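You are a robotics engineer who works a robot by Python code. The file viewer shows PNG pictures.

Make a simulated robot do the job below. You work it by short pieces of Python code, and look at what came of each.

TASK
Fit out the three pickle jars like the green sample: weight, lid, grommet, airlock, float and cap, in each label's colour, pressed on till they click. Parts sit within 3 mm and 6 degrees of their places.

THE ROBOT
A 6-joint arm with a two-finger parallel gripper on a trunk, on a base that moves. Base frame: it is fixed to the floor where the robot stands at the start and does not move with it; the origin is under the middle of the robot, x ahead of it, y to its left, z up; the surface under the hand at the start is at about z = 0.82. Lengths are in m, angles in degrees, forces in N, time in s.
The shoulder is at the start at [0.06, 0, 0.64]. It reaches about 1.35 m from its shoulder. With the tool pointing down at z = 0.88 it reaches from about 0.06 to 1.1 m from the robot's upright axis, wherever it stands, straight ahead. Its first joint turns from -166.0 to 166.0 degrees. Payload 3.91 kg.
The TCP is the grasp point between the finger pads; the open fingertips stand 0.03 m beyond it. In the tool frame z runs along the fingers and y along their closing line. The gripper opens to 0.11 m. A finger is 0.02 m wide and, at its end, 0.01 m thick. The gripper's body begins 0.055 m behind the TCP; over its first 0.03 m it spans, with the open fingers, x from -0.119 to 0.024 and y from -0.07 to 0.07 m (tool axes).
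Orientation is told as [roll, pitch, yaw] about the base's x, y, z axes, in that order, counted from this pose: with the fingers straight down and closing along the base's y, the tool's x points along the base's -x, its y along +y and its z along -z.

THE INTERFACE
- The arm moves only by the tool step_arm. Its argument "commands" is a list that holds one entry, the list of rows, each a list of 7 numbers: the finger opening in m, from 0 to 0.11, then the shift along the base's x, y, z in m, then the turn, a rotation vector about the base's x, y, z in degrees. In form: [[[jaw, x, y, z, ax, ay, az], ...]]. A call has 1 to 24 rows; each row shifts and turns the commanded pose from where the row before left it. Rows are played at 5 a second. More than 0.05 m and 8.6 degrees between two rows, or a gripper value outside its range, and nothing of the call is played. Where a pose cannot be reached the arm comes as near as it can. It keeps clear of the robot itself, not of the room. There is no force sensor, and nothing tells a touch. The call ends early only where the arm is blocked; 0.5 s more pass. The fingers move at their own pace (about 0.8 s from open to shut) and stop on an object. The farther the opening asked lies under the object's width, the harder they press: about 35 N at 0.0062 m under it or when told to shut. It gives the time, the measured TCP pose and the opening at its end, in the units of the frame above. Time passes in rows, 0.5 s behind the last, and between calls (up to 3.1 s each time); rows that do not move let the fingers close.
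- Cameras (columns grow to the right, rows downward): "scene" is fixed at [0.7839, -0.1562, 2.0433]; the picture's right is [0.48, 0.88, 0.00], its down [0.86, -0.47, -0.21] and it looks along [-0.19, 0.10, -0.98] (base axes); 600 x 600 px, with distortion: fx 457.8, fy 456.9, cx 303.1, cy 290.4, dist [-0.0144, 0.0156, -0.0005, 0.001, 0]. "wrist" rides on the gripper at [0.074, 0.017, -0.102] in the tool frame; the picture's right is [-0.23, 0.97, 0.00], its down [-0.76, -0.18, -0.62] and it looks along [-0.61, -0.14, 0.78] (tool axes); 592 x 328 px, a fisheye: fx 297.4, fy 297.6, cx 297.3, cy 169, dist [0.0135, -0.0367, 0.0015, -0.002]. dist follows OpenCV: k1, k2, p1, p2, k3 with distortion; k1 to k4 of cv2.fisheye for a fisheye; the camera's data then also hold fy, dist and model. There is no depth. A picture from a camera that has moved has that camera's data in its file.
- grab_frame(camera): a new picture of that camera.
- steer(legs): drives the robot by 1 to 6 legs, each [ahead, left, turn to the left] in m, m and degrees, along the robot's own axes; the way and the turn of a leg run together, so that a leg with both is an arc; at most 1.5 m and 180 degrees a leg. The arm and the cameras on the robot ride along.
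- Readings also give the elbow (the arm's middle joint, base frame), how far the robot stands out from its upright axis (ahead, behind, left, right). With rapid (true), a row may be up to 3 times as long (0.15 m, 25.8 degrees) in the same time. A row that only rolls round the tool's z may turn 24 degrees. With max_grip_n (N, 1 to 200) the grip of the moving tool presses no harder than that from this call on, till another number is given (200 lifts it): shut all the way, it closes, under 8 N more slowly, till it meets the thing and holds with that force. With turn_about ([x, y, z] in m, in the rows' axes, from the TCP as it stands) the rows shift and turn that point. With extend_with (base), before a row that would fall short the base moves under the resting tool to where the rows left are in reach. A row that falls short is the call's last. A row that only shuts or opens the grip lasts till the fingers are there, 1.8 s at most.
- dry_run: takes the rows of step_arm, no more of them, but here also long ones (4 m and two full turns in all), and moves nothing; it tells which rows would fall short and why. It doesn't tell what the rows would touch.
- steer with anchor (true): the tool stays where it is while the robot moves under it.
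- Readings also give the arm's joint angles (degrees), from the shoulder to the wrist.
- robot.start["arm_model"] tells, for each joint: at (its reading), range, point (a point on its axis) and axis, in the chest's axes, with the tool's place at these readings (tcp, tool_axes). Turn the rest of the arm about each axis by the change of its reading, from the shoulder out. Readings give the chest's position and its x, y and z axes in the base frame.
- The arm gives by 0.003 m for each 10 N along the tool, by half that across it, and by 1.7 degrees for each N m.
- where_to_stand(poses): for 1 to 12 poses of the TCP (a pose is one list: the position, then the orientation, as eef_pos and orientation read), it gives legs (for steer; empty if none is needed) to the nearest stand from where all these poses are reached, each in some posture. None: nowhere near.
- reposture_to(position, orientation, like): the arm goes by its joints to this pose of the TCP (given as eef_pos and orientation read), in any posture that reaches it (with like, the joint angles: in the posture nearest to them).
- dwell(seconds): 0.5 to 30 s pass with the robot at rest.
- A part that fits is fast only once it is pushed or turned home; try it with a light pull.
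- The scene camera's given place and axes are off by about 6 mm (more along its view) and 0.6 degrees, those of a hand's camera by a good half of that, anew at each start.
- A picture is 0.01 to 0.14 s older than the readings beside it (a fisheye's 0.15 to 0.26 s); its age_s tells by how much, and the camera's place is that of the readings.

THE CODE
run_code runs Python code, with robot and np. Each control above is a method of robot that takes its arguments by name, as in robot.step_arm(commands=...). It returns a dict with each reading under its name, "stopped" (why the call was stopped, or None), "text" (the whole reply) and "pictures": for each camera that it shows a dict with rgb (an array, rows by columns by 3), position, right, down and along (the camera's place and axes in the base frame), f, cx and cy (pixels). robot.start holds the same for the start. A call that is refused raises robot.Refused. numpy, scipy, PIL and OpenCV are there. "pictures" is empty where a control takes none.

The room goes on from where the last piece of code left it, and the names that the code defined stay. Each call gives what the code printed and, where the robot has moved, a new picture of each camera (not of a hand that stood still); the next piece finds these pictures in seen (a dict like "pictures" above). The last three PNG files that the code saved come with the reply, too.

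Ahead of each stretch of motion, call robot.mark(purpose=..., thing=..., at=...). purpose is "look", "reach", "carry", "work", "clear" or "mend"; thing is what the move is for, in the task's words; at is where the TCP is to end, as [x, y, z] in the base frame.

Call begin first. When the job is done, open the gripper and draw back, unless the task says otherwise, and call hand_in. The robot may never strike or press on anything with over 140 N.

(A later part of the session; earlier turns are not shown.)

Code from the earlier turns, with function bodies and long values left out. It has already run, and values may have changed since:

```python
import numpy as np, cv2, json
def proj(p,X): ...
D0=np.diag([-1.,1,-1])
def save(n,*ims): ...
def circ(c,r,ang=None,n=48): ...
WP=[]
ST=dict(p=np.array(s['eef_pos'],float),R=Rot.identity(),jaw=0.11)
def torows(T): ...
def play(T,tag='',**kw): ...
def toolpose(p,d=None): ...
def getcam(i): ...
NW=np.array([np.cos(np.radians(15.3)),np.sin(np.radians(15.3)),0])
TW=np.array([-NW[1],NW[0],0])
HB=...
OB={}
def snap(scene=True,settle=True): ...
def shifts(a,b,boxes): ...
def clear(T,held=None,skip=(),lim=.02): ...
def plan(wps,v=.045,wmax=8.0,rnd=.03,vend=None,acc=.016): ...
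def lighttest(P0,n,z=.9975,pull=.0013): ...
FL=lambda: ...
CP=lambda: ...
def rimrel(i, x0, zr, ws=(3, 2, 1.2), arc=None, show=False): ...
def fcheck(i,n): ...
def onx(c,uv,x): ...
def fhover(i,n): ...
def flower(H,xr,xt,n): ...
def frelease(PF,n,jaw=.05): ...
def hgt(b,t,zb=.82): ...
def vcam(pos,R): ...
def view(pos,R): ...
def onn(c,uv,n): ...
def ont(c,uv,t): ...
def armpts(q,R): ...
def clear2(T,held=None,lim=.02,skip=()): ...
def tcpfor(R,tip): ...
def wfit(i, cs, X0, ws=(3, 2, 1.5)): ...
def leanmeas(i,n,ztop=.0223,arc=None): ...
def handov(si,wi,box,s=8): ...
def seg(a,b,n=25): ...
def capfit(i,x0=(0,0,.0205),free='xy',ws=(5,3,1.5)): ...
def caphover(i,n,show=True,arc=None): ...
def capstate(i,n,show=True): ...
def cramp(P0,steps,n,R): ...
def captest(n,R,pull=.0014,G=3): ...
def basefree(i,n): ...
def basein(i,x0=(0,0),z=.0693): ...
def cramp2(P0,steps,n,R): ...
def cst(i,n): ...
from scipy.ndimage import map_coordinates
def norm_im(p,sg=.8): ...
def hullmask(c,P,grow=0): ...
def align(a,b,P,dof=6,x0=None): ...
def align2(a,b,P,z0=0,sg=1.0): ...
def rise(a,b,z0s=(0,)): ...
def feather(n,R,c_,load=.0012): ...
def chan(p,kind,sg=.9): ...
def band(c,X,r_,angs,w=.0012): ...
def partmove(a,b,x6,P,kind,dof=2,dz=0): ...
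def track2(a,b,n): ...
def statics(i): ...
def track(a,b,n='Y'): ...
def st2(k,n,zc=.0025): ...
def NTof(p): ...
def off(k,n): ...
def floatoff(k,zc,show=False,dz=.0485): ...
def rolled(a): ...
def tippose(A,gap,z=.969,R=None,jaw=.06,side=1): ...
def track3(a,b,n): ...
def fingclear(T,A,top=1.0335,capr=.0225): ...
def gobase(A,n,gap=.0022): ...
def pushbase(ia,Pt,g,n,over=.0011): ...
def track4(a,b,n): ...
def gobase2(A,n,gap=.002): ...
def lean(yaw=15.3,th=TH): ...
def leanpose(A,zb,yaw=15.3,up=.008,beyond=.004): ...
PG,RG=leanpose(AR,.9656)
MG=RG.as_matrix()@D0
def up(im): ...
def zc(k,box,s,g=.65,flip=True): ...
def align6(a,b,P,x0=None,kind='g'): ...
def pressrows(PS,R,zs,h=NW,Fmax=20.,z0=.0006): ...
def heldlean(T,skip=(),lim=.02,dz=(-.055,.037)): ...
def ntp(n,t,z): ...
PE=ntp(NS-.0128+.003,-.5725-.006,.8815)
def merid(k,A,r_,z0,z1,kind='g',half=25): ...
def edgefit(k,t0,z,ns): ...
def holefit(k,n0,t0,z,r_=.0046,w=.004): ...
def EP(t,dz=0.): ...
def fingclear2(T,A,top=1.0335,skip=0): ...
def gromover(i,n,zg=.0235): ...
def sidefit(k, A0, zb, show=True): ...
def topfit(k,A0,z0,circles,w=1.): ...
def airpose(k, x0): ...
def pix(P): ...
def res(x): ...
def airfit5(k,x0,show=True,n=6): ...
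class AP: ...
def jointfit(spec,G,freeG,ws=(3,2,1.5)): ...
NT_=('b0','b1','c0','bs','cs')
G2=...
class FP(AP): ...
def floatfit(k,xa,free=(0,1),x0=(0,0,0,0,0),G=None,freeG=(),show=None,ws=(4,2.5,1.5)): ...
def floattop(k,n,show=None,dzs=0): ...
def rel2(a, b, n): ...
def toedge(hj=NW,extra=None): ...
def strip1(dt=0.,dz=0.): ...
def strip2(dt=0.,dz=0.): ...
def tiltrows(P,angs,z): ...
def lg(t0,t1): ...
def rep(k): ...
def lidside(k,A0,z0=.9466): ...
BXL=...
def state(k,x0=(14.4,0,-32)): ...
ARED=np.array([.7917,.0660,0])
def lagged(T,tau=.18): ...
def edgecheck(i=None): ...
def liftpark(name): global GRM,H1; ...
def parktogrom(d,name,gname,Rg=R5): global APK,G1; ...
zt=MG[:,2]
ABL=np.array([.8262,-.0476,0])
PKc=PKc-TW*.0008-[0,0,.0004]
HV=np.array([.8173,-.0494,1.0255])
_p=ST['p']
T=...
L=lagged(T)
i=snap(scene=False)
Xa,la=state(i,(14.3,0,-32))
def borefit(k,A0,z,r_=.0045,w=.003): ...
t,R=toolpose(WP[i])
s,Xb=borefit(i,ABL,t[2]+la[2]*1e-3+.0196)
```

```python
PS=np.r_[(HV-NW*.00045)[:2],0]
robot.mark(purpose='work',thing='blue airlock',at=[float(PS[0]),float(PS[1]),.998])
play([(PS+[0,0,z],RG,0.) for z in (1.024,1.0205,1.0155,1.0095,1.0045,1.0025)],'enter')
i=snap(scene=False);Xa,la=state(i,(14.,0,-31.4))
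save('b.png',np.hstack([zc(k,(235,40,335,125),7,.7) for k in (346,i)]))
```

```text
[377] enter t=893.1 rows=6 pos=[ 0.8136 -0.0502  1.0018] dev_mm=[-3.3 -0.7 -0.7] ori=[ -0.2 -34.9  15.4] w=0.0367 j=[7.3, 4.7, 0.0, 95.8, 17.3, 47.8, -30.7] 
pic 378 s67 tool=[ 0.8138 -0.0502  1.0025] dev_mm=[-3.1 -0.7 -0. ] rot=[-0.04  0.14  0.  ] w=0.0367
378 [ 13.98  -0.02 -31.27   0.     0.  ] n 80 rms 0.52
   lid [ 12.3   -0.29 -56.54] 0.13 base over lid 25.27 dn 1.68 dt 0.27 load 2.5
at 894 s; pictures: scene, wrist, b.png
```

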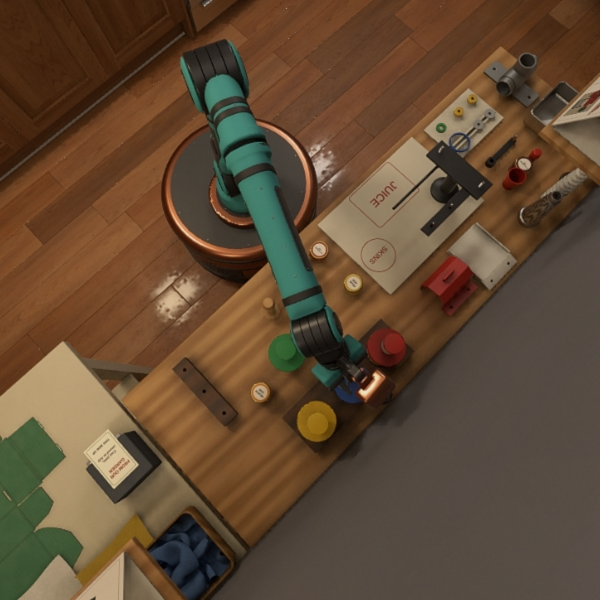

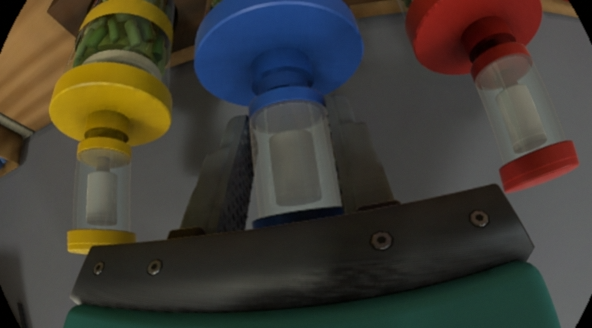

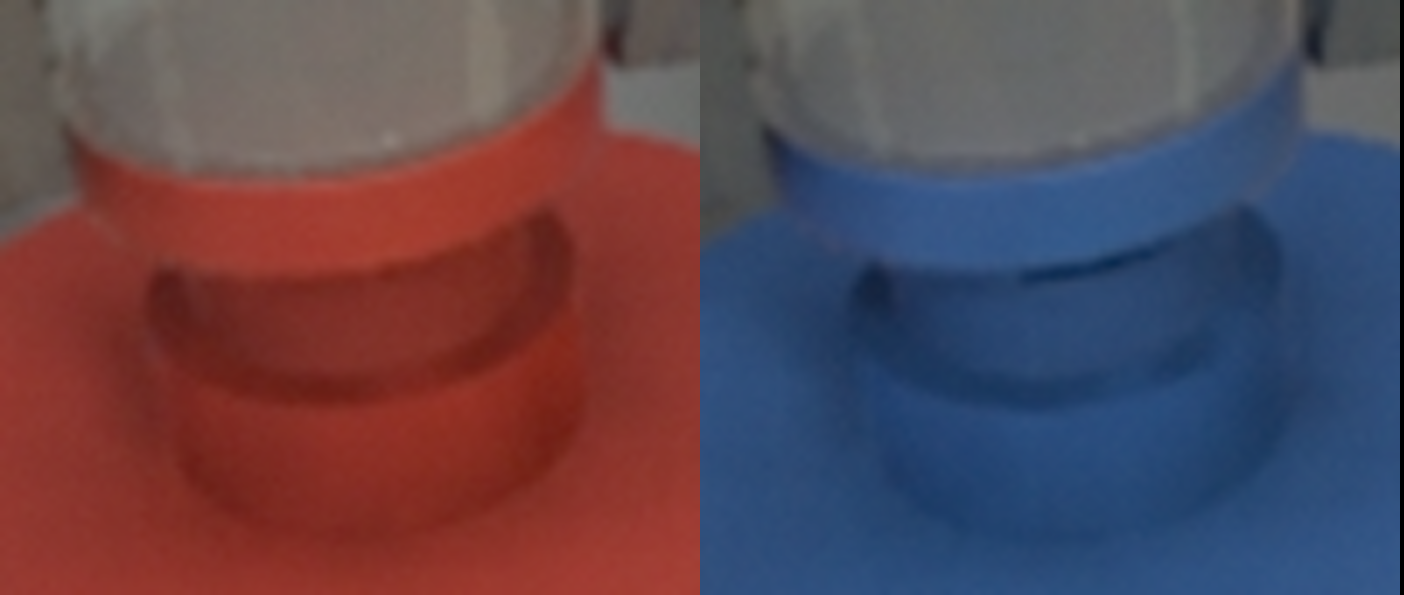

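```python
PC_=PS-TW*.0002-NW*.0002+[0,0,.9979]
play(pressrows(PC_,RG,(.0022,.0006,-.0008,-.0022),Fmax=9,z0=0.),'press',max_grip_n=4)
a=snap(scene=False);Xa,la=state(a,Xa[:3])
save('b.png',np.hstack([zc(k,(235,40,335,125),6,.7) for k in (i,a,358)]))
```

```text
[378] press t=894.7 rows=4 pos=[ 0.8137 -0.0503  0.9977] dev_mm=[-3.5 -0.7  2. ] ori=[  0.  -35.1  15.4] w=0.037 j=[7.3, 4.7, 0.0, 96.2, 17.5, 47.2, -31.0] 
pic 379 s67 tool=[ 0.8129 -0.0506  0.998 ] dev_mm=[-4.4 -1.   2.3] rot=[-0.06 -0.06  0.05] w=0.0374
379 [ 14.49  -0.32 -31.76   0.     0.  ] n 83 rms 0.4
   lid [ 12.89   0.07 -52.27] 0.12 base over lid 20.51 dn 1.6 dt -0.39 load 12.2
at 895 s; pictures: scene, wrist, b.png
```

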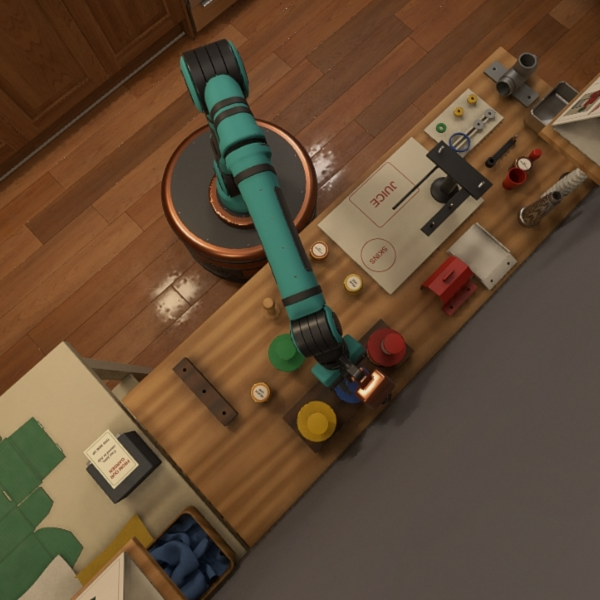

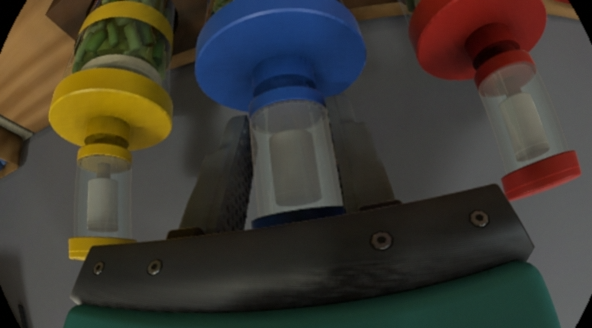

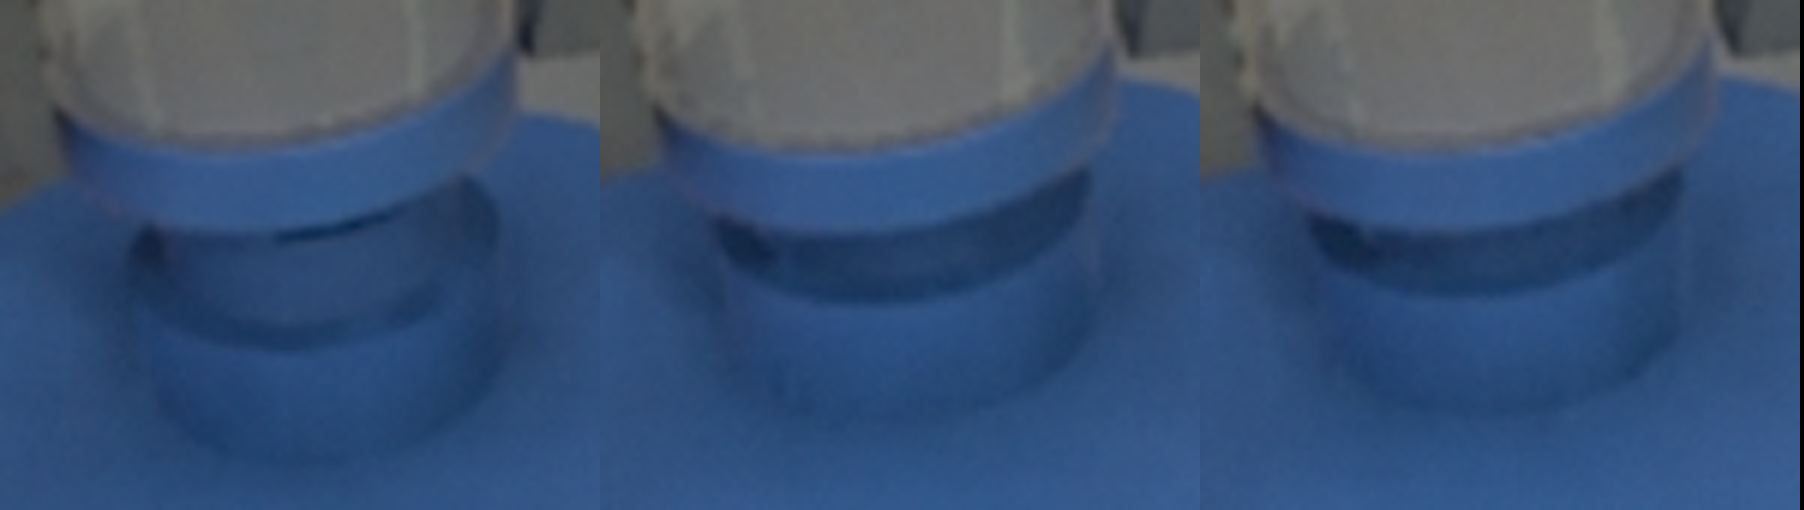

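```python
play(pressrows(PC_,RG,(-.0034,-.0046),Fmax=13,z0=0.),'press',max_grip_n=6.5)
b=snap(scene=False);Xb,lb=state(b,Xa[:3])
Q=ST['p'].copy();Q0=np.r_[PC_[:2],.9970]
play([(Q,RG,.043),(Q0,RG,.043)],'open')
a=snap(scene=False);Xa,la=state(a,(14.5,0,-31.2))
gap=.0029+Xa[1]*1e-3;print('gap',gap)
play([(Q0+TW*d,RG,.043) for d in (gap-.0004,gap+.0008,gap+.0016,gap+.0021)],'nudge')
b=snap(scene=False);Xb,lb=state(b,(14.5,-3,-31.2));shifts(a,b,BXL)
x=rise(a,b);print('hand n,t',x[:3]@NW,x[:3]@TW)
save('b.png',np.hstack([zc(k,(235,40,335,125),8,.7) for k in (a,b)]))
```

```text
[379] press t=895.8 rows=2 pos=[ 0.8135 -0.0503  0.9976] dev_mm=[-4.  -0.7  4.3] ori=[ -0.2 -35.3  15.3] w=0.0375 j=[7.3, 4.7, 0.0, 96.3, 17.4, 47.1, -30.9] 
pic 380 s67 tool=[ 0.8132 -0.0513  0.9975] dev_mm=[-4.2 -1.7  4.2] rot=[-0.03 -0.   -0.03] w=0.0375
380 [ 14.43  -0.25 -31.27   0.     0.  ] n 85 rms 0.4
   lid [ 12.8    0.05 -51.69] 0.13 base over lid 20.42 dn 1.63 dt -0.3 load 19.2
[380] open t=897.4 rows=2 pos=[ 0.8137 -0.0507  0.998 ] dev_mm=[-3.  -0.9  1. ] ori=[  0.  -35.   15.3] w=0.0433 j=[7.3, 4.7, 0.0, 96.2, 17.5, 47.3, -30.9] 
pic 381 s67 tool=[ 0.8131 -0.0504  0.9973] dev_mm=[-3.6 -0.6  0.3] rot=[ 0.01  0.02 -0.04] w=0.0433
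381 [ 13.97  -0.75 -31.3    0.     0.  ] n 100 rms 0.44
   lid [ 12.25  -0.32 -51.53] 0.12 base over lid 20.23 dn 1.72 dt -0.43 load 4.3
gap 0.0021501570062474485
[381] nudge t=898.8 rows=4 pos=[ 0.8118 -0.0476  0.9982] dev_mm=[-3.8 -1.9  1.2] ori=[ -0.1 -35.   15.3] w=0.0436 j=[6.9, 4.6, 0.0, 96.4, 17.2, 47.1, -30.4] 
pic 382 s67 tool=[ 0.8121 -0.0463  0.9984] dev_mm=[-3.5 -0.7  1.4] rot=[-0.09 -0.04 -0.07] w=0.0436
382 [ 14.43  -3.12 -31.2    0.     0.  ] n 94 rms 0.44
   lid [ 12.35  -3.21 -51.18] 0.21 base over lid 19.98 dn 2.08 dt 0.09 load 3.0
381 382 [('lidL', array([-4.85,  1.81])), ('lidR', array([2.22, 6.34])), ('collar', array([-5.76,  1.76])), ('base', array([-5.85,  1.77])), ('skirt', array([-5.04,  1.24]))]
381 382 cmd 0.0 pose 1.17 moved [-1.25  2.54  0.19] rot [ 0.32 -0.41  0.52] 1.11
hand n,t -0.5409794230154524 2.778276079924348
at 899 s; pictures: scene, wrist, b.png
```

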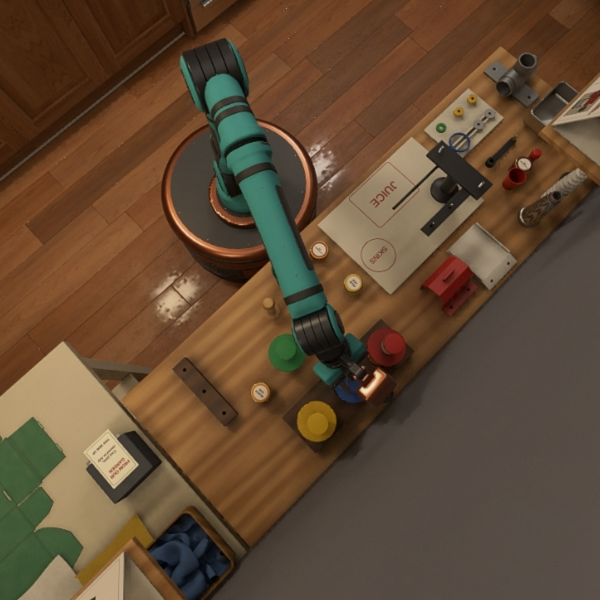

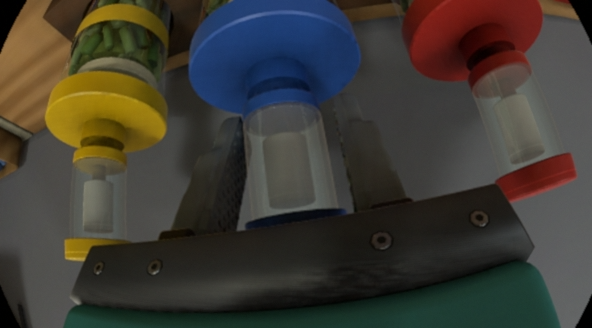

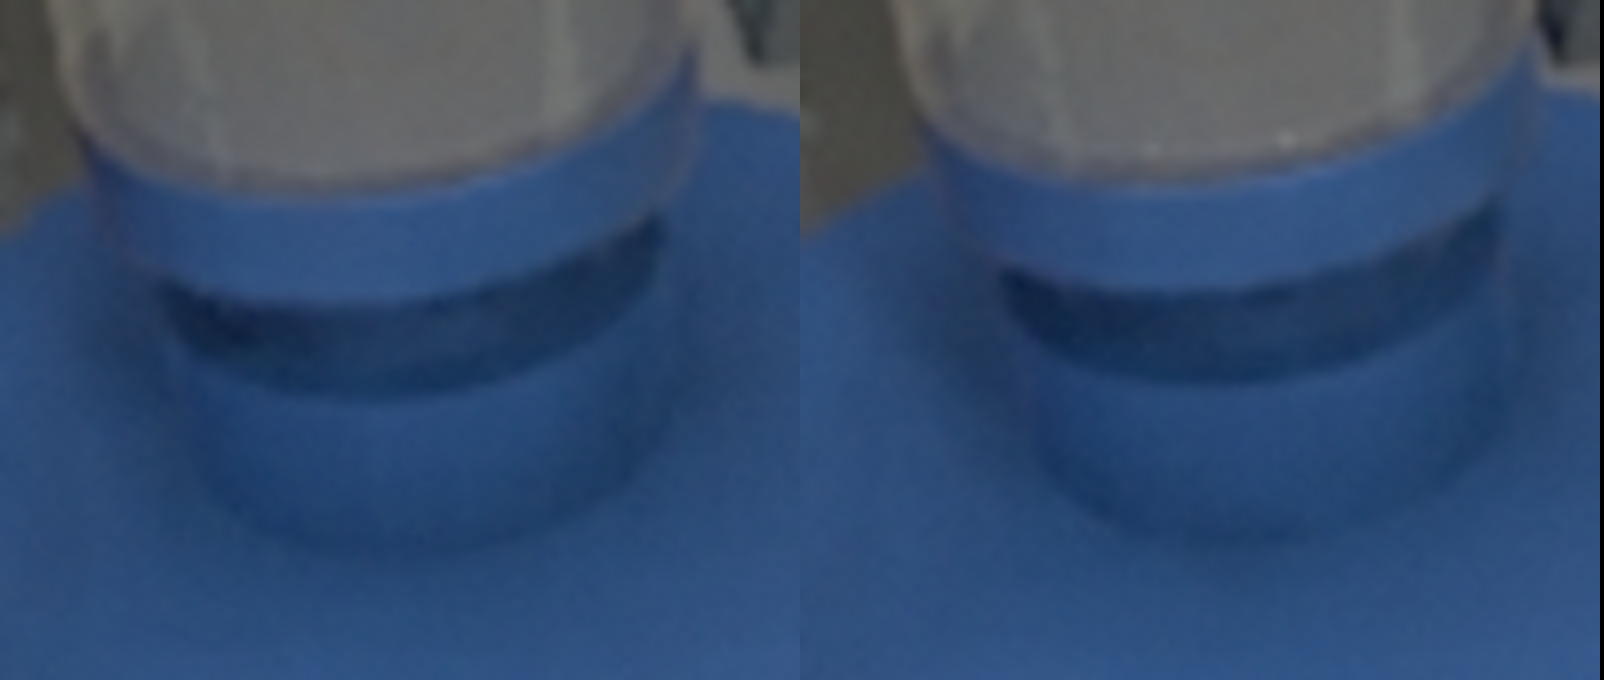

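```python
AYL=np.array([.8595,-.1642,0])
def handt(a,b):
    out=[]
    for A_ in (ARED,AYL):
        ra,rb=lidside(a,A_),lidside(b,A_);out.append(np.round(ra[1]-rb[1],2))
    print('hand moved (from neighbours)',out)
handt(381,382);handt(360,361)
play([(Q0+TW*d,RG,.043) for d in (.0015,-.0015,-.0032)],'across')
a=snap(scene=False);Xa,la=state(a,(14.3,2,-31.2))
g2=.0029-Xa[1]*1e-3;print('gap',g2)
d0=-.0032-g2
play([(Q0+TW*d,RG,.043) for d in (d0-.0004,d0-.0011,d0-.0017)],'nudge')
b=snap(scene=False);Xb,lb=state(b,(14.3,3,-31.2));shifts(a,b,BXL);handt(a,b)
save('b.png',np.hstack([zc(k,(235,40,345,125),7,.7) for k in (a,b)]))
```

```text
hand moved (from neighbours) [array([-0.42,  3.93,  0.24]), array([-0.25,  3.97,  0.13])]
hand moved (from neighbours) [array([-0.2 ,  4.06,  0.6 ]), array([0.31, 3.98, 0.2 ])]
[382] across t=900.2 rows=3 pos=[ 0.8125 -0.0533  0.9977] dev_mm=[-5.1 -0.4  0.7] ori=[  0.  -35.1  15.3] w=0.0435 j=[7.5, 4.8, 0.0, 96.2, 17.6, 47.3, -31.1] 
pic 383 s67 tool=[ 0.8138 -0.0532  0.9982] dev_mm=[-3.8 -0.4  1.2] rot=[ 0.06 -0.06  0.02] w=0.0435
383 [ 14.46   1.87 -31.33   0.     0.  ] n 96 rms 0.45
   lid [ 12.65   2.22 -51.53] 0.13 base over lid 20.2 dn 1.81 dt -0.35 load 4.3
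gap 0.0010251309197753125
[383] nudge t=901.5 rows=3 pos=[ 0.815  -0.0548  0.9981] dev_mm=[-3.3  0.7  1.1] ori=[  0.1 -35.2  15.3] w=0.0437 j=[7.7, 4.9, 0.0, 96.0, 17.9, 47.5, -31.5] 
pic 384 s67 tool=[ 0.8146 -0.0556  0.999 ] dev_mm=[-3.7 -0.1  2. ] rot=[ 0.17 -0.07  0.03] w=0.0437
384 [ 14.16   2.88 -31.07   0.     0.  ] n 93 rms 0.54
   lid [ 12.59   3.73 -51.47] 0.25 base over lid 20.4 dn 1.57 dt -0.85 load 4.1
383 384 [('lidL', array([ 2.35, -0.96])), ('lidR', array([ 2.53, -1.  ])), ('collar', array([ 3.8, -0.5])), ('base', array([ 2.1 , -0.21])), ('skirt', array([1.7 , 0.21]))]
hand moved (from neighbours) [array([-0.14, -2.64,  0.24]), array([ 0.5 , -2.82, -0.18])]
at 902 s; pictures: scene, wrist, b.png
```

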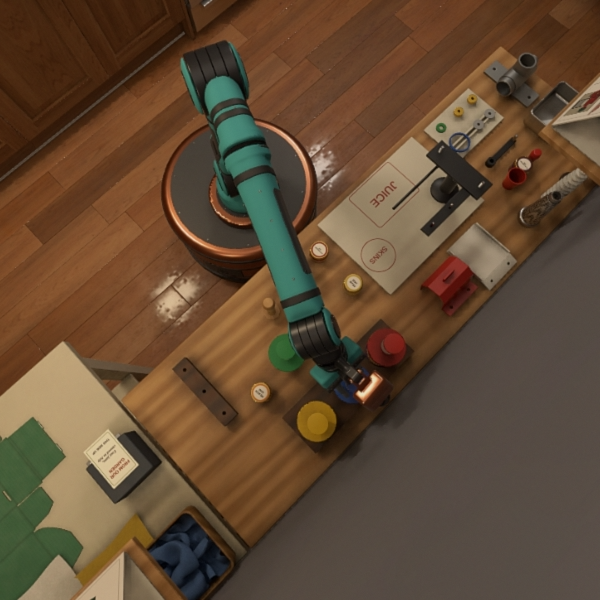

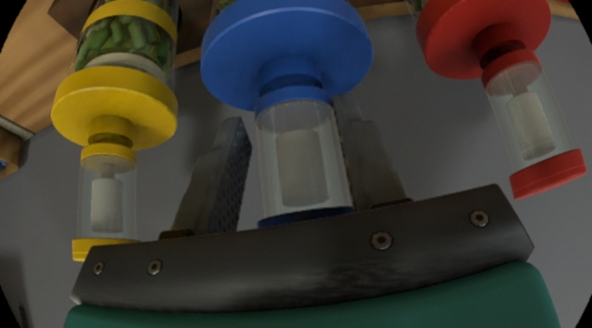

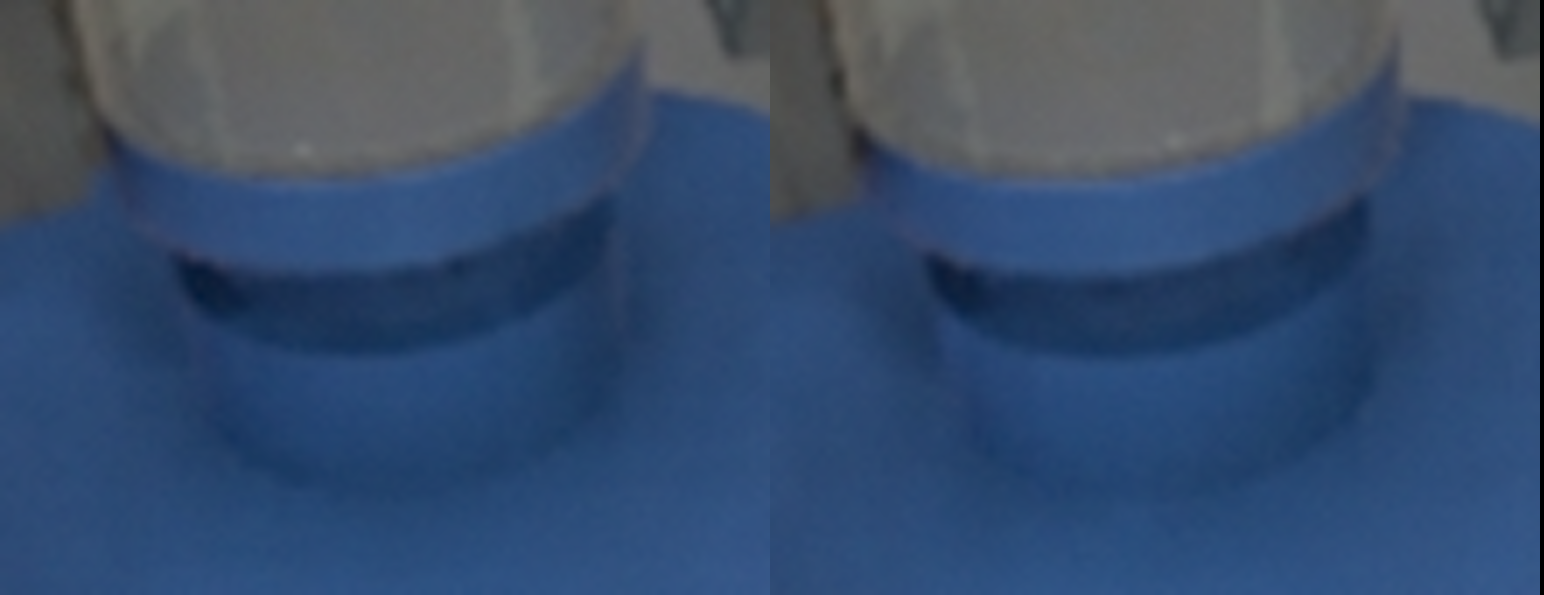

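```python
print({k:(v.min(0),v.max(0)) for k,v in HB.items()})
OB['aBj']=(.8259,-.0476,.0225,1.033)
for k in (381,383):print(lidside(k,AYL)[:4],lidside(k,ARED)[:4])
for yw in (15.3,20,25,30,35,45):
    P_,R_=leanpose(AYL,.9662,yw);z_=(R_.as_matrix()@D0)[:,2]
    print(yw,clear([(P_-[0,0,.004],R_,.058),(P_-z_*.05,R_,.058),(P_-z_*.1,R_,.058)],lim=.04,skip=('jY','jYc','aYj')))
```

```text
{'body': (array([-0.03 , -0.062, -0.135]), array([ 0.028,  0.062, -0.055])), 'bracket': (array([-0.119, -0.036, -0.135]), array([-0.024,  0.036, -0.055])), 'cam': (array([ 0.03 ,  0.003, -0.15 ]), array([ 0.094,  0.035, -0.088])), 'wrist': (array([-0.055, -0.055, -0.27 ]), array([ 0.055,  0.055, -0.13 ]))}
(array([ 0.8584, -0.1633,  0.9452]), array([  13.91, -120.87,  -52.  ]), 0.25, [50, 31]) (array([0.7911, 0.0651, 0.9457]), array([  9.24, 117.17, -51.53]), 0.26, [37, 11])
(array([ 0.8589, -0.1635,  0.9461]), array([  14.42, -118.31,  -52.03]), 0.24, [49, 31]) (array([0.7913, 0.0645, 0.9469]), array([  9.35, 119.52, -51.29]), 0.27, [34, 11])
15.3 {('cam', 'smptop'): (0.0068, 0), ('fingers', 'jB'): (0.0399, 0)}
20 {('cam', 'smptop'): (0.0184, 0)}
25 {('cam', 'smptop'): (0.0314, 0)}
30 {}
35 {}
45 {}
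at 902 s; pictures: none, as the robot has not moved
```

```python
YW=28.;RY=lean(YW);MY=RY.as_matrix()@D0;zy=MY[:,2];HY=np.array([np.cos(np.radians(YW)),np.sin(np.radians(YW)),0]);SY=np.array([-HY[1],HY[0],0])
AYL=np.array([.8590,-.1638,0]);ABL=np.array([.8259,-.0476,0])
def state2(k,A_,x0):
    X=jointfit([(k,list(x0)+[0,0],[0,1,2],NT_)],G2,[])[1][0];r=lidside(k,A_);t,R=toolpose(WP[k]);h=R[:,2].copy();h[2]=0;h/=np.linalg.norm(h);s_=np.array([-h[1],h[0],0])
    l=np.round(np.array([(r[0]-t)@h,(r[0]-t)@s_,(r[0]-t)[2]])*1e3,2)
    print('   lid',np.round(r[0],4),l,r[2],'base over lid',round(X[2]-l[2],2),'dh',round(X[0]-l[0],2),'ds',round(X[1]-l[1],2),'load',round(((.9466-l[2]*1e-3)-WP[k]['e']['cp'][2])/.00026,1));return X,l
PY_,_=leanpose(AYL+np.array([.0038,.0014,0]),.9655,YW)
zt=MG[:,2]
T=[(Q0-TW*.002,RG,.05),(Q0-zt*.003,RG,.058)]
_p,_j=ST['p'],ST['jaw'];ST['p']=T[-1][0].copy();ST['jaw']=.058
T+=plan([(Q0-zt*.105,RG,.058),(PY_-zy*.105,RY,.058),(PY_-zy*.011,RY,.058)],v=.03,acc=.010,rnd=.02,vend=.005);ST['p'],ST['jaw']=_p,_j
L=lagged(T);fr,fb=fingclear2(L,ABL,skip=8),fingclear2(L,AYL)
print(len(T),clear(T,lim=.025),clear(L,lim=.025),fr,fb);dr=robot.dry_run(commands=[torows(T[:24])])['text'];print(dr[:200])
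assert min(fr.min(),fb.min())>5 and 'every row' in dr
robot.mark(purpose='mend',thing='yellow grommet',at=[float(x) for x in PY_])
play(T,'to yellow',max_grip_n=200)
a=snap(scene=False);Xa,la=state2(a,AYL,(21,0,-41))
save('b.png',zc(a,(180,0,400,230),4,.7))
```

```text
16 {('body', 'aBj'): (0.0181, 0), ('bracket', 'aBj'): (0.0228, 0), ('fingers', 'jB'): (0.0187, 0), ('fingers', 'jBc'): (0.0066, 0), ('fingers', 'aBj'): (0.0008, 0), ('fingers', 'aYj'): (0.0065, 15), ('fingers', 'jYc'): (0.0158, 15)} {('body', 'aBj'): (0.0181, 0), ('bracket', 'aBj'): (0.0228, 0), ('fingers', 'jB'): (0.0187, 0), ('fingers', 'jBc'): (0.0046, 0), ('fingers', 'aBj'): (-0.0012, 0), ('fingers', 'aYj'): (0.0062, 14), ('fingers', 'jYc'): (0.0159, 18)} [10.3  9.9] [9.  8.4]
every row is in reach
[384] to yellow t=906.0 rows=16 pos=[ 0.8426 -0.1733  1.0075] dev_mm=[-3.3 -1.9  1. ] ori=[  0.2 -34.9  27.7] w=0.0577 j=[18.6, 11.5, 0.0, 86.7, 28.9, 59.4, -56.4] 
pic 385 s67 tool=[ 0.8427 -0.1726  1.0079] dev_mm=[-3.2 -1.2  1.4] rot=[ 0.05  0.26 -0.2 ] w=0.0577
385 [ 19.07   0.07 -41.06   0.     0.  ] n 116 rms 0.53
   lid [ 0.8584 -0.1642  0.9472] [ 17.78   0.04 -60.68] 0.09 base over lid 19.62 dh 1.29 ds 0.03 load 3.0
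at 906 s; pictures: scene, wrist, b.png
```

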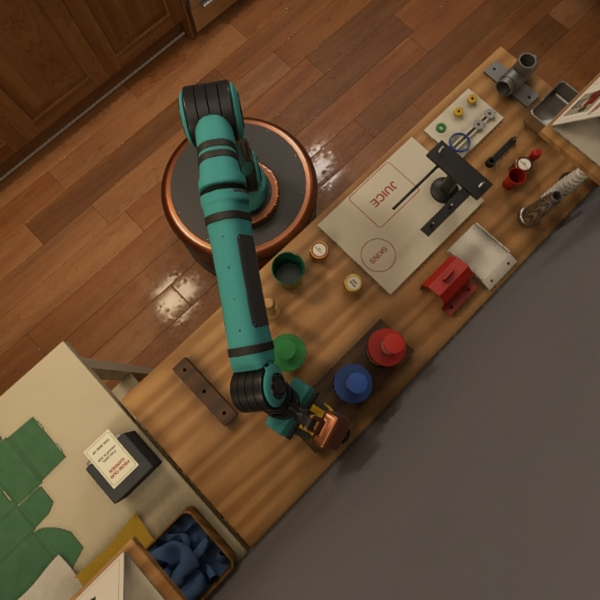

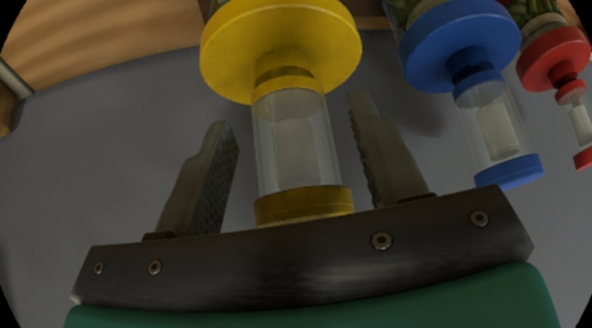

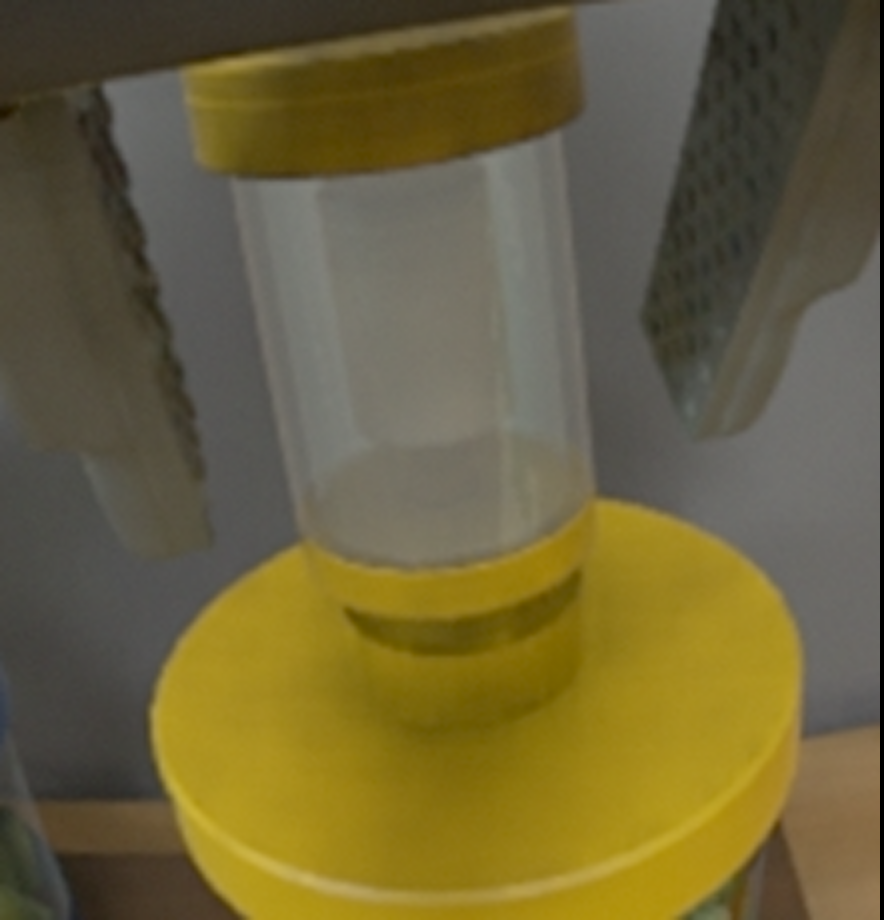

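```python
PY2=PY_-HY*.0013
robot.mark(purpose='mend',thing='yellow airlock',at=[float(x) for x in PY2])
play([(PY2-zy*.005,RY,.052),(PY2,RY,.046),(PY2,RY,0.)],'lean grip',max_grip_n=200)
a=snap(scene=False,settle=False);Xa,la=state2(a,AYL,(14.4,0,-31.5))
play([(PY2+[0,0,q],RY,0.) for q in (.001,.002)],'light pull')
b=snap(scene=False,settle=False);Xb,lb=state2(b,AYL,Xa[:3])
save('b.png',np.hstack([zc(k,(235,40,335,125),7,.7) for k in (a,b)]))
```

```text
[385] lean grip t=907.9 rows=3 pos=[ 0.847  -0.1707  0.9979] dev_mm=[-3.3 -1.7  0.4] ori=[  0.3 -34.8  27.8] w=0.0368 j=[18.3, 12.0, 0.0, 87.1, 29.1, 58.6, -56.6] 
pic 386 s67 tool=[ 0.8475 -0.1702  0.9979] dev_mm=[-2.9 -1.1  0.4] rot=[ 0.14  0.37 -0.1 ] w=0.0368
386 [ 13.57   0.02 -31.41   0.     0.  ] n 79 rms 0.65
   lid [ 0.8587 -0.1638  0.9461] [ 12.89   0.25 -51.84] 0.12 base over lid 20.43 dh 0.68 ds -0.23 load 3.6
[386] light pull t=908.6 rows=2 pos=[ 0.8474 -0.1709  0.999 ] dev_mm=[-2.9 -1.9 -0.5] ori=[  0.3 -35.   27.6] w=0.0368 j=[18.3, 11.9, 0.0, 87.1, 29.1, 58.7, -56.6] 
pic 387 s67 tool=[ 0.8469 -0.1705  0.9998] dev_mm=[-3.4 -1.4  0.3] rot=[ 0.21  0.22 -0.16] w=0.0368
387 [ 13.88  -0.39 -31.48   0.     0.  ] n 80 rms 0.58
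   lid [ 0.8582 -0.164   0.9479] [ 12.99   0.33 -51.87] 0.1 base over lid 20.39 dh 0.89 ds -0.72 load -4.0
at 909 s; pictures: scene, wrist, b.png
```

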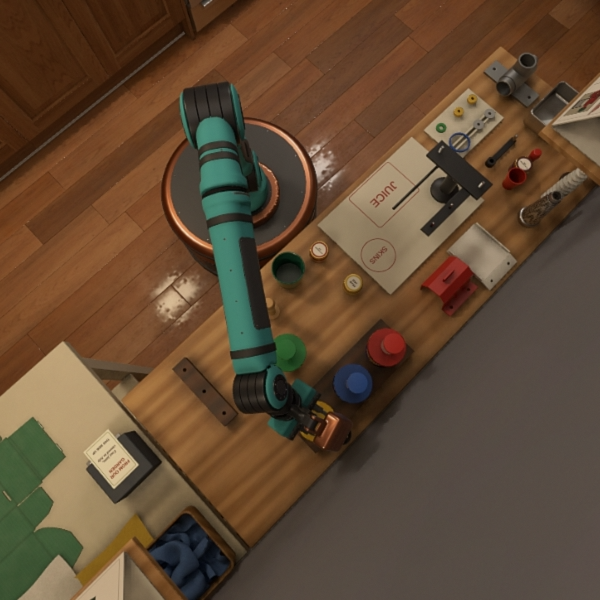

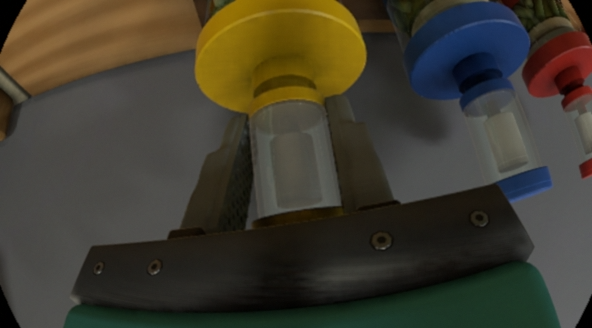

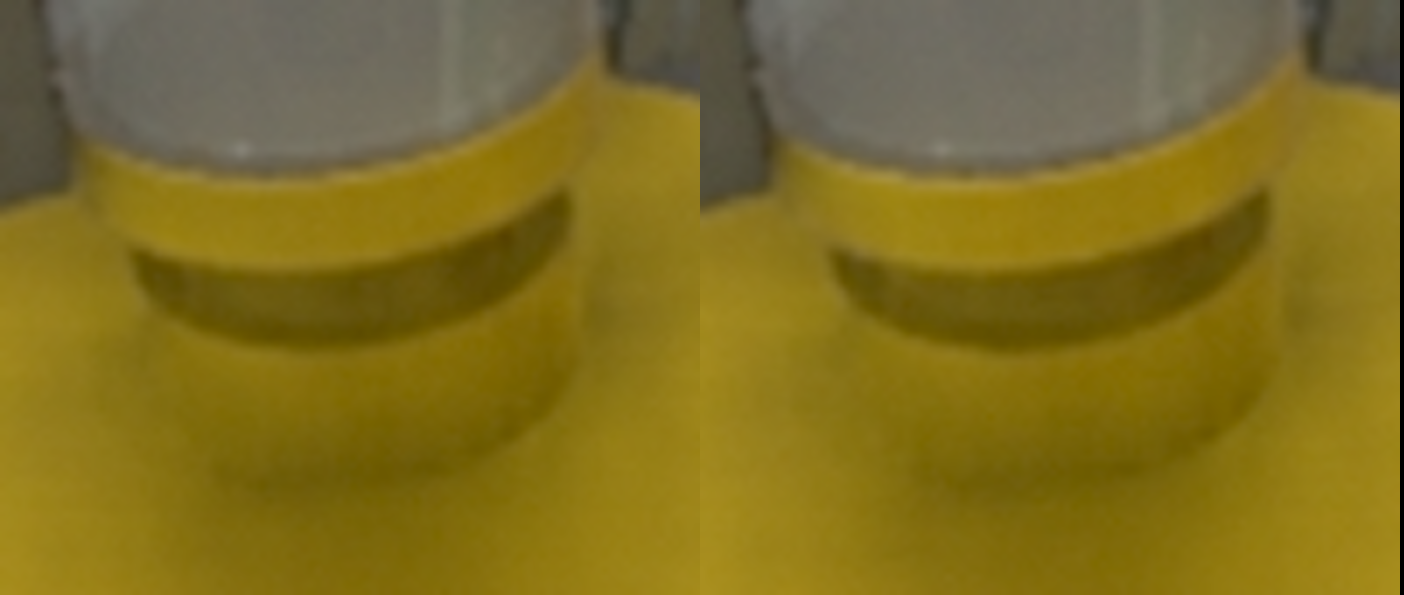

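```python
for k in (385,386,387):
    print(k,[np.round(lidside(k,A_)[1],2) for A_ in (ABL,ARED)])
BXY={'lidL':(192,35,215,85),'lidR':(345,25,372,80),'collar':(262,58,305,78),'base':(268,86,312,108),'blueL':(398,20,430,70),'bluecap':(495,160,555,200),'table':(60,50,140,95),'basket':(0,55,35,130),'jarL':(190,0,215,20)}
shifts(386,387,BXY);rise(386,387)
save('a.png',np.vstack([zc(k,(150,0,592,130),3.5,.7,False) for k in (386,387)]))
```

```text
385 [array([ 16.15, 124.11, -60.77]), array([ 15.37, 244.2 , -62.16])]
386 [array([ 10.98, 123.23, -51.56]), array([  9.08, 242.29, -52.07])]
387 [array([ 11.25, 123.29, -51.66]), array([  8.09, 240.52, -51.25])]
386 387 [('lidL', array([ 0.02, -0.05])), ('lidR', array([-0.  , -0.09])), ('collar', array([-0.15, -0.18])), ('base', array([-0.43,  0.16])), ('blueL', array([-0.08, -0.18])), ('bluecap', array([ 0.09, -0.44])), ('table', array([1.01, 0.  ])), ('basket', array([-0.06,  0.38])), ('jarL', array([-0.16,  0.1 ]))]
386 387 cmd 2.0 pose 1.84 moved [-0.01 -0.   -0.03] rot [ 0.08  0.04 -0.03] 0.14
at 909 s; pictures: a.png
```

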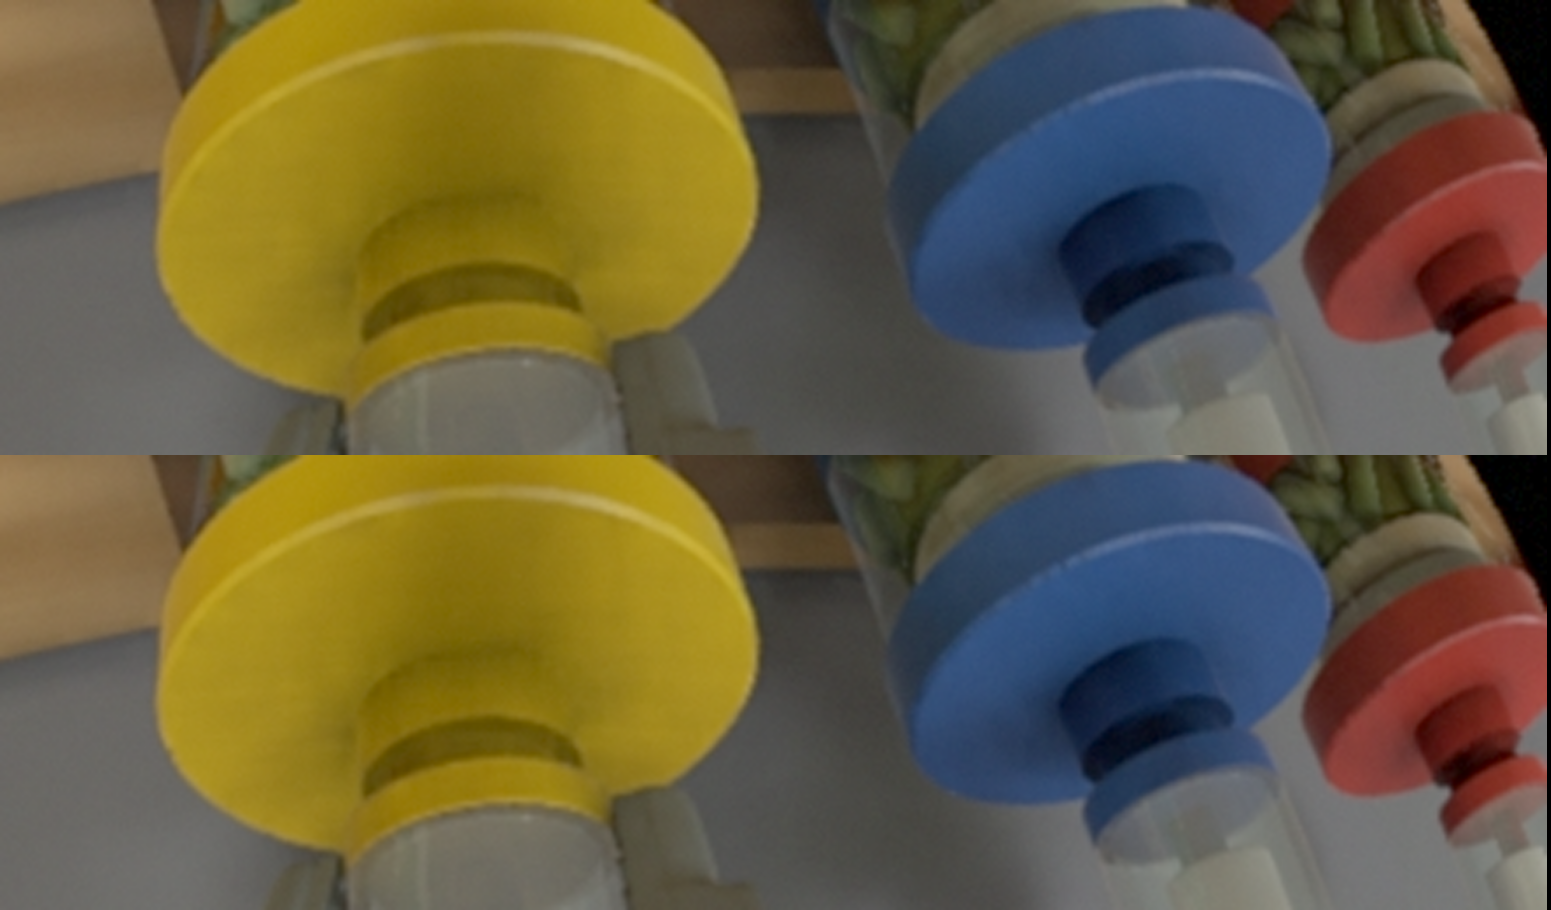

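```python
play([(PY2+[0,0,q],RY,0.) for q in (.003,.004)],'light pull')
c=snap(scene=False);Xc,lc=state2(c,AYL,Xb[:3]);shifts(387,c,BXY);rise(387,c)
save('a.png',np.vstack([zc(k,(150,0,592,130),3.5,.7,False) for k in (387,c)]))
```

```text
[387] light pull t=909.3 rows=2 pos=[ 0.8467 -0.17    1.0011] dev_mm=[-3.6 -1.  -0.4] ori=[  0.3 -35.   27.6] w=0.0368 j=[18.3, 11.9, 0.0, 86.8, 29.0, 59.0, -56.4] 
pic 388 s67 tool=[ 0.8466 -0.1699  1.0014] dev_mm=[-3.7 -0.9 -0.1] rot=[ 0.19  0.25 -0.18] w=0.0368
388 [ 14.2   -0.53 -31.53   0.     0.  ] n 76 rms 0.46
   lid [ 0.8585 -0.1634  0.9457] [ 13.54   0.15 -55.69] 0.12 base over lid 24.16 dh 0.66 ds -0.68 load 3.0
387 388 [('lidL', array([ 0.69, -4.64])), ('lidR', array([-2.14, -4.3 ])), ('collar', array([-0.19, -5.45])), ('base', array([-0.17, -0.  ])), ('blueL', array([-2.26, -4.74])), ('bluecap', array([-3.07, -6.75])), ('table', array([ 0.3, -2.4])), ('basket', array([ 1.09, -2.47])), ('jarL', array([ 0.17, -3.96]))]
387 388 cmd 2.0 pose 1.68 moved [0.24 1.39 2.14] rot [ 0.39 -0.26  0.14] 0.92
at 910 s; pictures: scene, wrist, a.png
```

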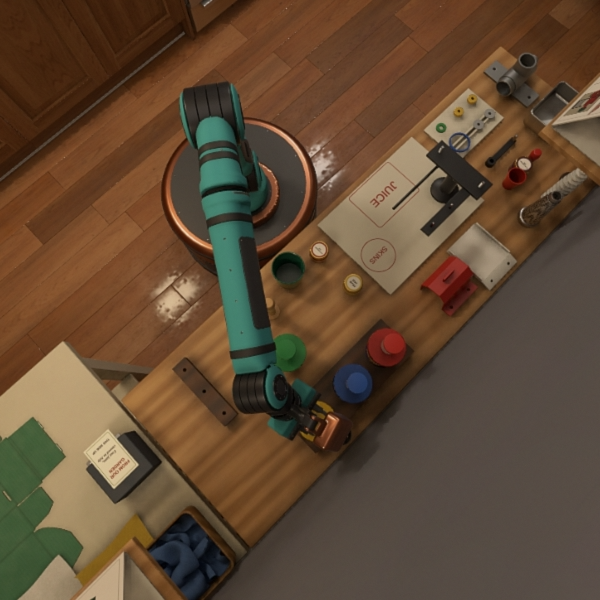

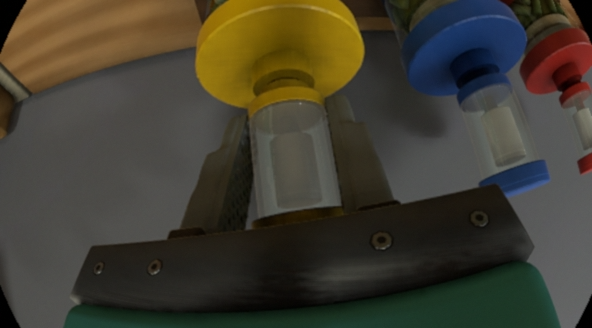

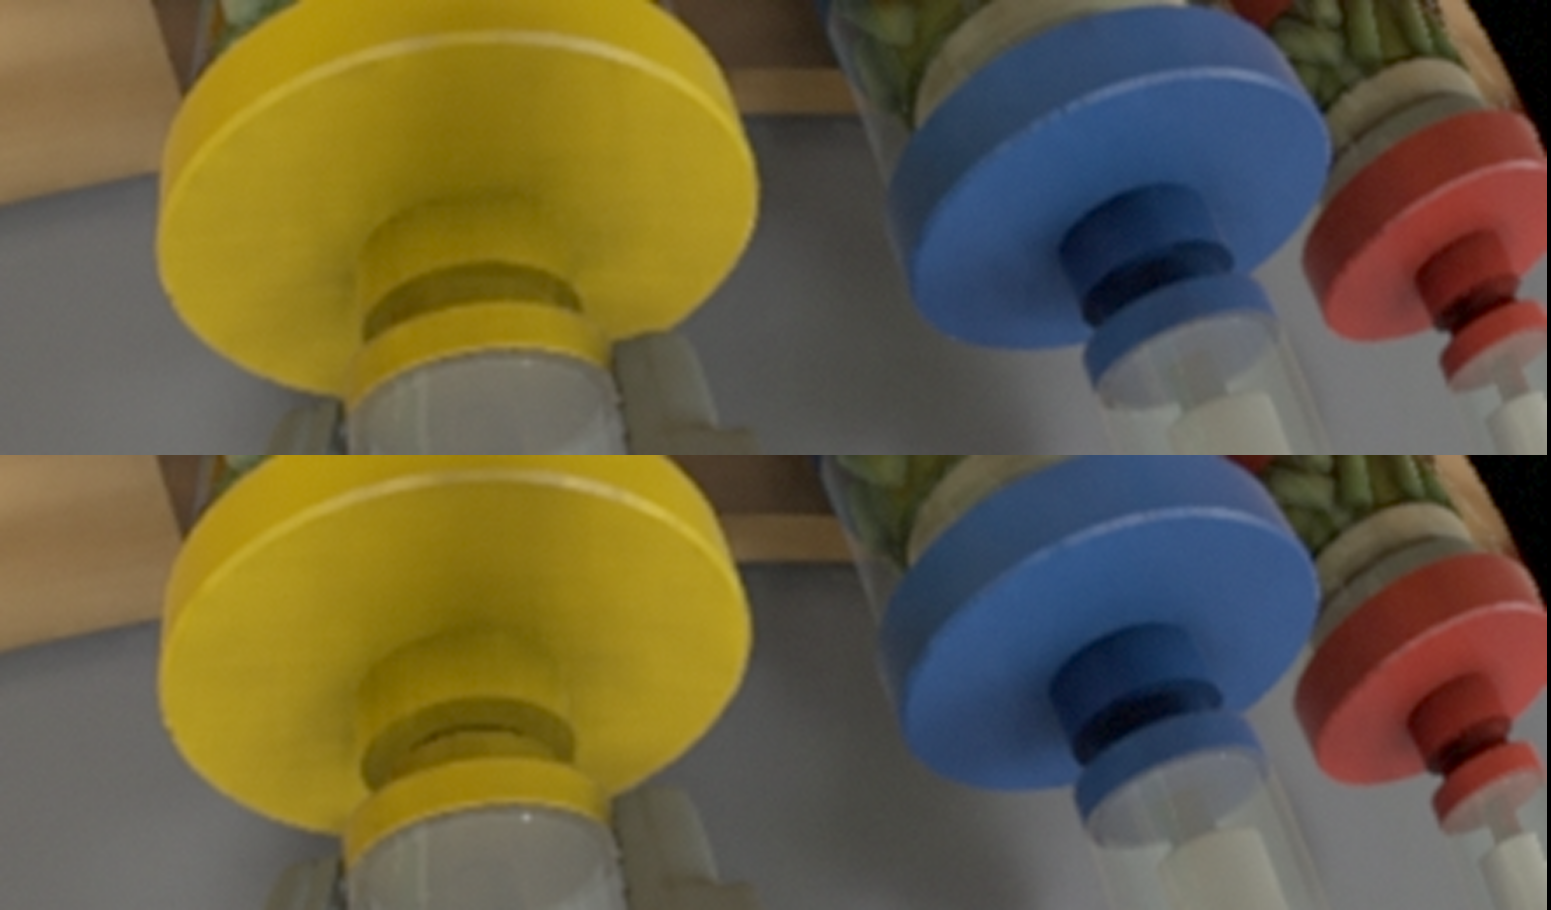

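```python
print([WP[k].get('age_s') for k in (386,387,388)])
OB.pop('aYj',None)
P0=ST['p'].copy()
T=[(P0+[0,0,.003],RY,0.)];_p=ST['p'];ST['p']=T[0][0].copy()
T+=plan([(P0+[0,0,.065],RY,0.),(P0-HY*.03-TW*.06+[0,0,.085],RY,0.),(PE+TW*.02+NW*.03+[0,0,.17],RG,0.),(PE-TW*.004+[0,0,.085],RG,0.),(PE-TW*.003+[0,0,.03],RG,0.),(PE+[0,0,.004],RG,0.)],v=.04,acc=.011,rnd=.04,vend=.006);ST['p']=_p
L=lagged(T);print(len(T),clear(T,lim=.025),clear(L,lim=.025),heldlean(T,lim=.025),heldlean(L,lim=.025),sep='\n')
dr=robot.dry_run(commands=[torows(T[:24])])['text'];print(dr[:200])
```

```text
[0.216, 0.198, 0.204]
17
{('fingers', 'jYc'): (0.0072, 0), ('fingers', 'rack4'): (0.0078, 16), ('fingers', 'rack5'): (0.0111, 16), ('fingers', 'rack3'): (0.0226, 16)}
{('fingers', 'jY'): (0.0246, 0), ('fingers', 'jYc'): (0.0056, 0), ('fingers', 'rack4'): (0.008, 19), ('fingers', 'rack5'): (0.0113, 19), ('fingers', 'rack3'): (0.0227, 19)}
{'jY': (0.0015, 0), 'jYc': (-0.0141, 0), 'rack4': (0.0025, 16), 'rack5': (0.0038, 16), 'rack3': (0.0139, 16), 'rack6': (0.0171, 16)}
{'jY': (-0.0001, 0), 'jYc': (-0.0141, 0), 'rack4': (0.0025, 19), 'rack5': (0.0038, 19), 'rack3': (0.014, 19), 'rack6': (0.0172, 19)}
every row is in reach
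at 910 s; pictures: scene, wrist
```

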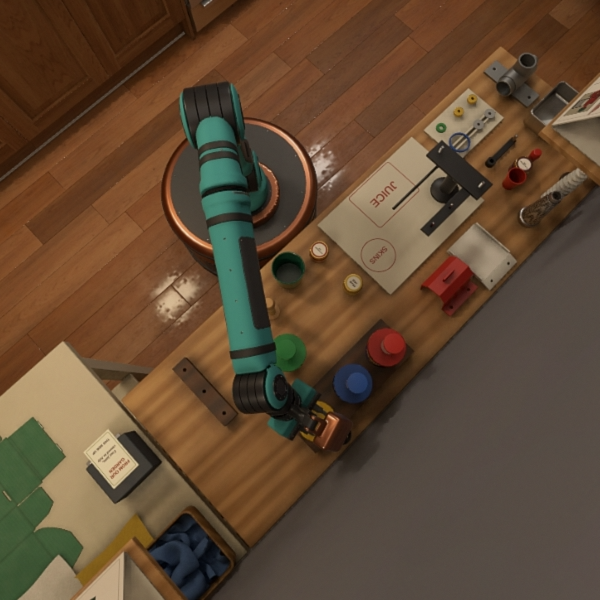

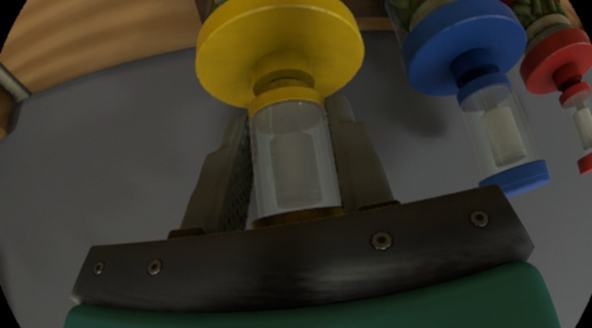

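```python
robot.mark(purpose='mend',thing='yellow grommet',at=[float(x) for x in PE+[0,0,.004]])
play(T,'to rack edge',max_grip_n=200)
i,X,g=edgecheck()
save('a.png',np.hstack([zc(k,(222,22,362,232),4,.55) for k in (363,i)]))
```

```text
[388] to rack edge t=913.6 rows=17 pos=[ 0.7    -0.4083  0.8859] dev_mm=[-2.6 -0.8  0.4] ori=[  0.1 -35.1  15.3] w=0.0368 j=[40.0, 10.7, 0.0, 100.8, 36.5, 52.9, -74.0] 
pic 389 s67 tool=[ 0.6993 -0.4081  0.8865] dev_mm=[-3.3 -0.5  1. ] rot=[ 0.11 -0.01  0.07] w=0.0368
389 [ 14.09  -0.04 -31.58   0.     0.  ] n 75 rms 0.69
edge -0.5608 axis t -0.5782 gap 4.9 flange bottom z 0.8473 tool [ 0.5669 -0.5781] 0.8865
at 914 s; pictures: scene, wrist, a.png
```

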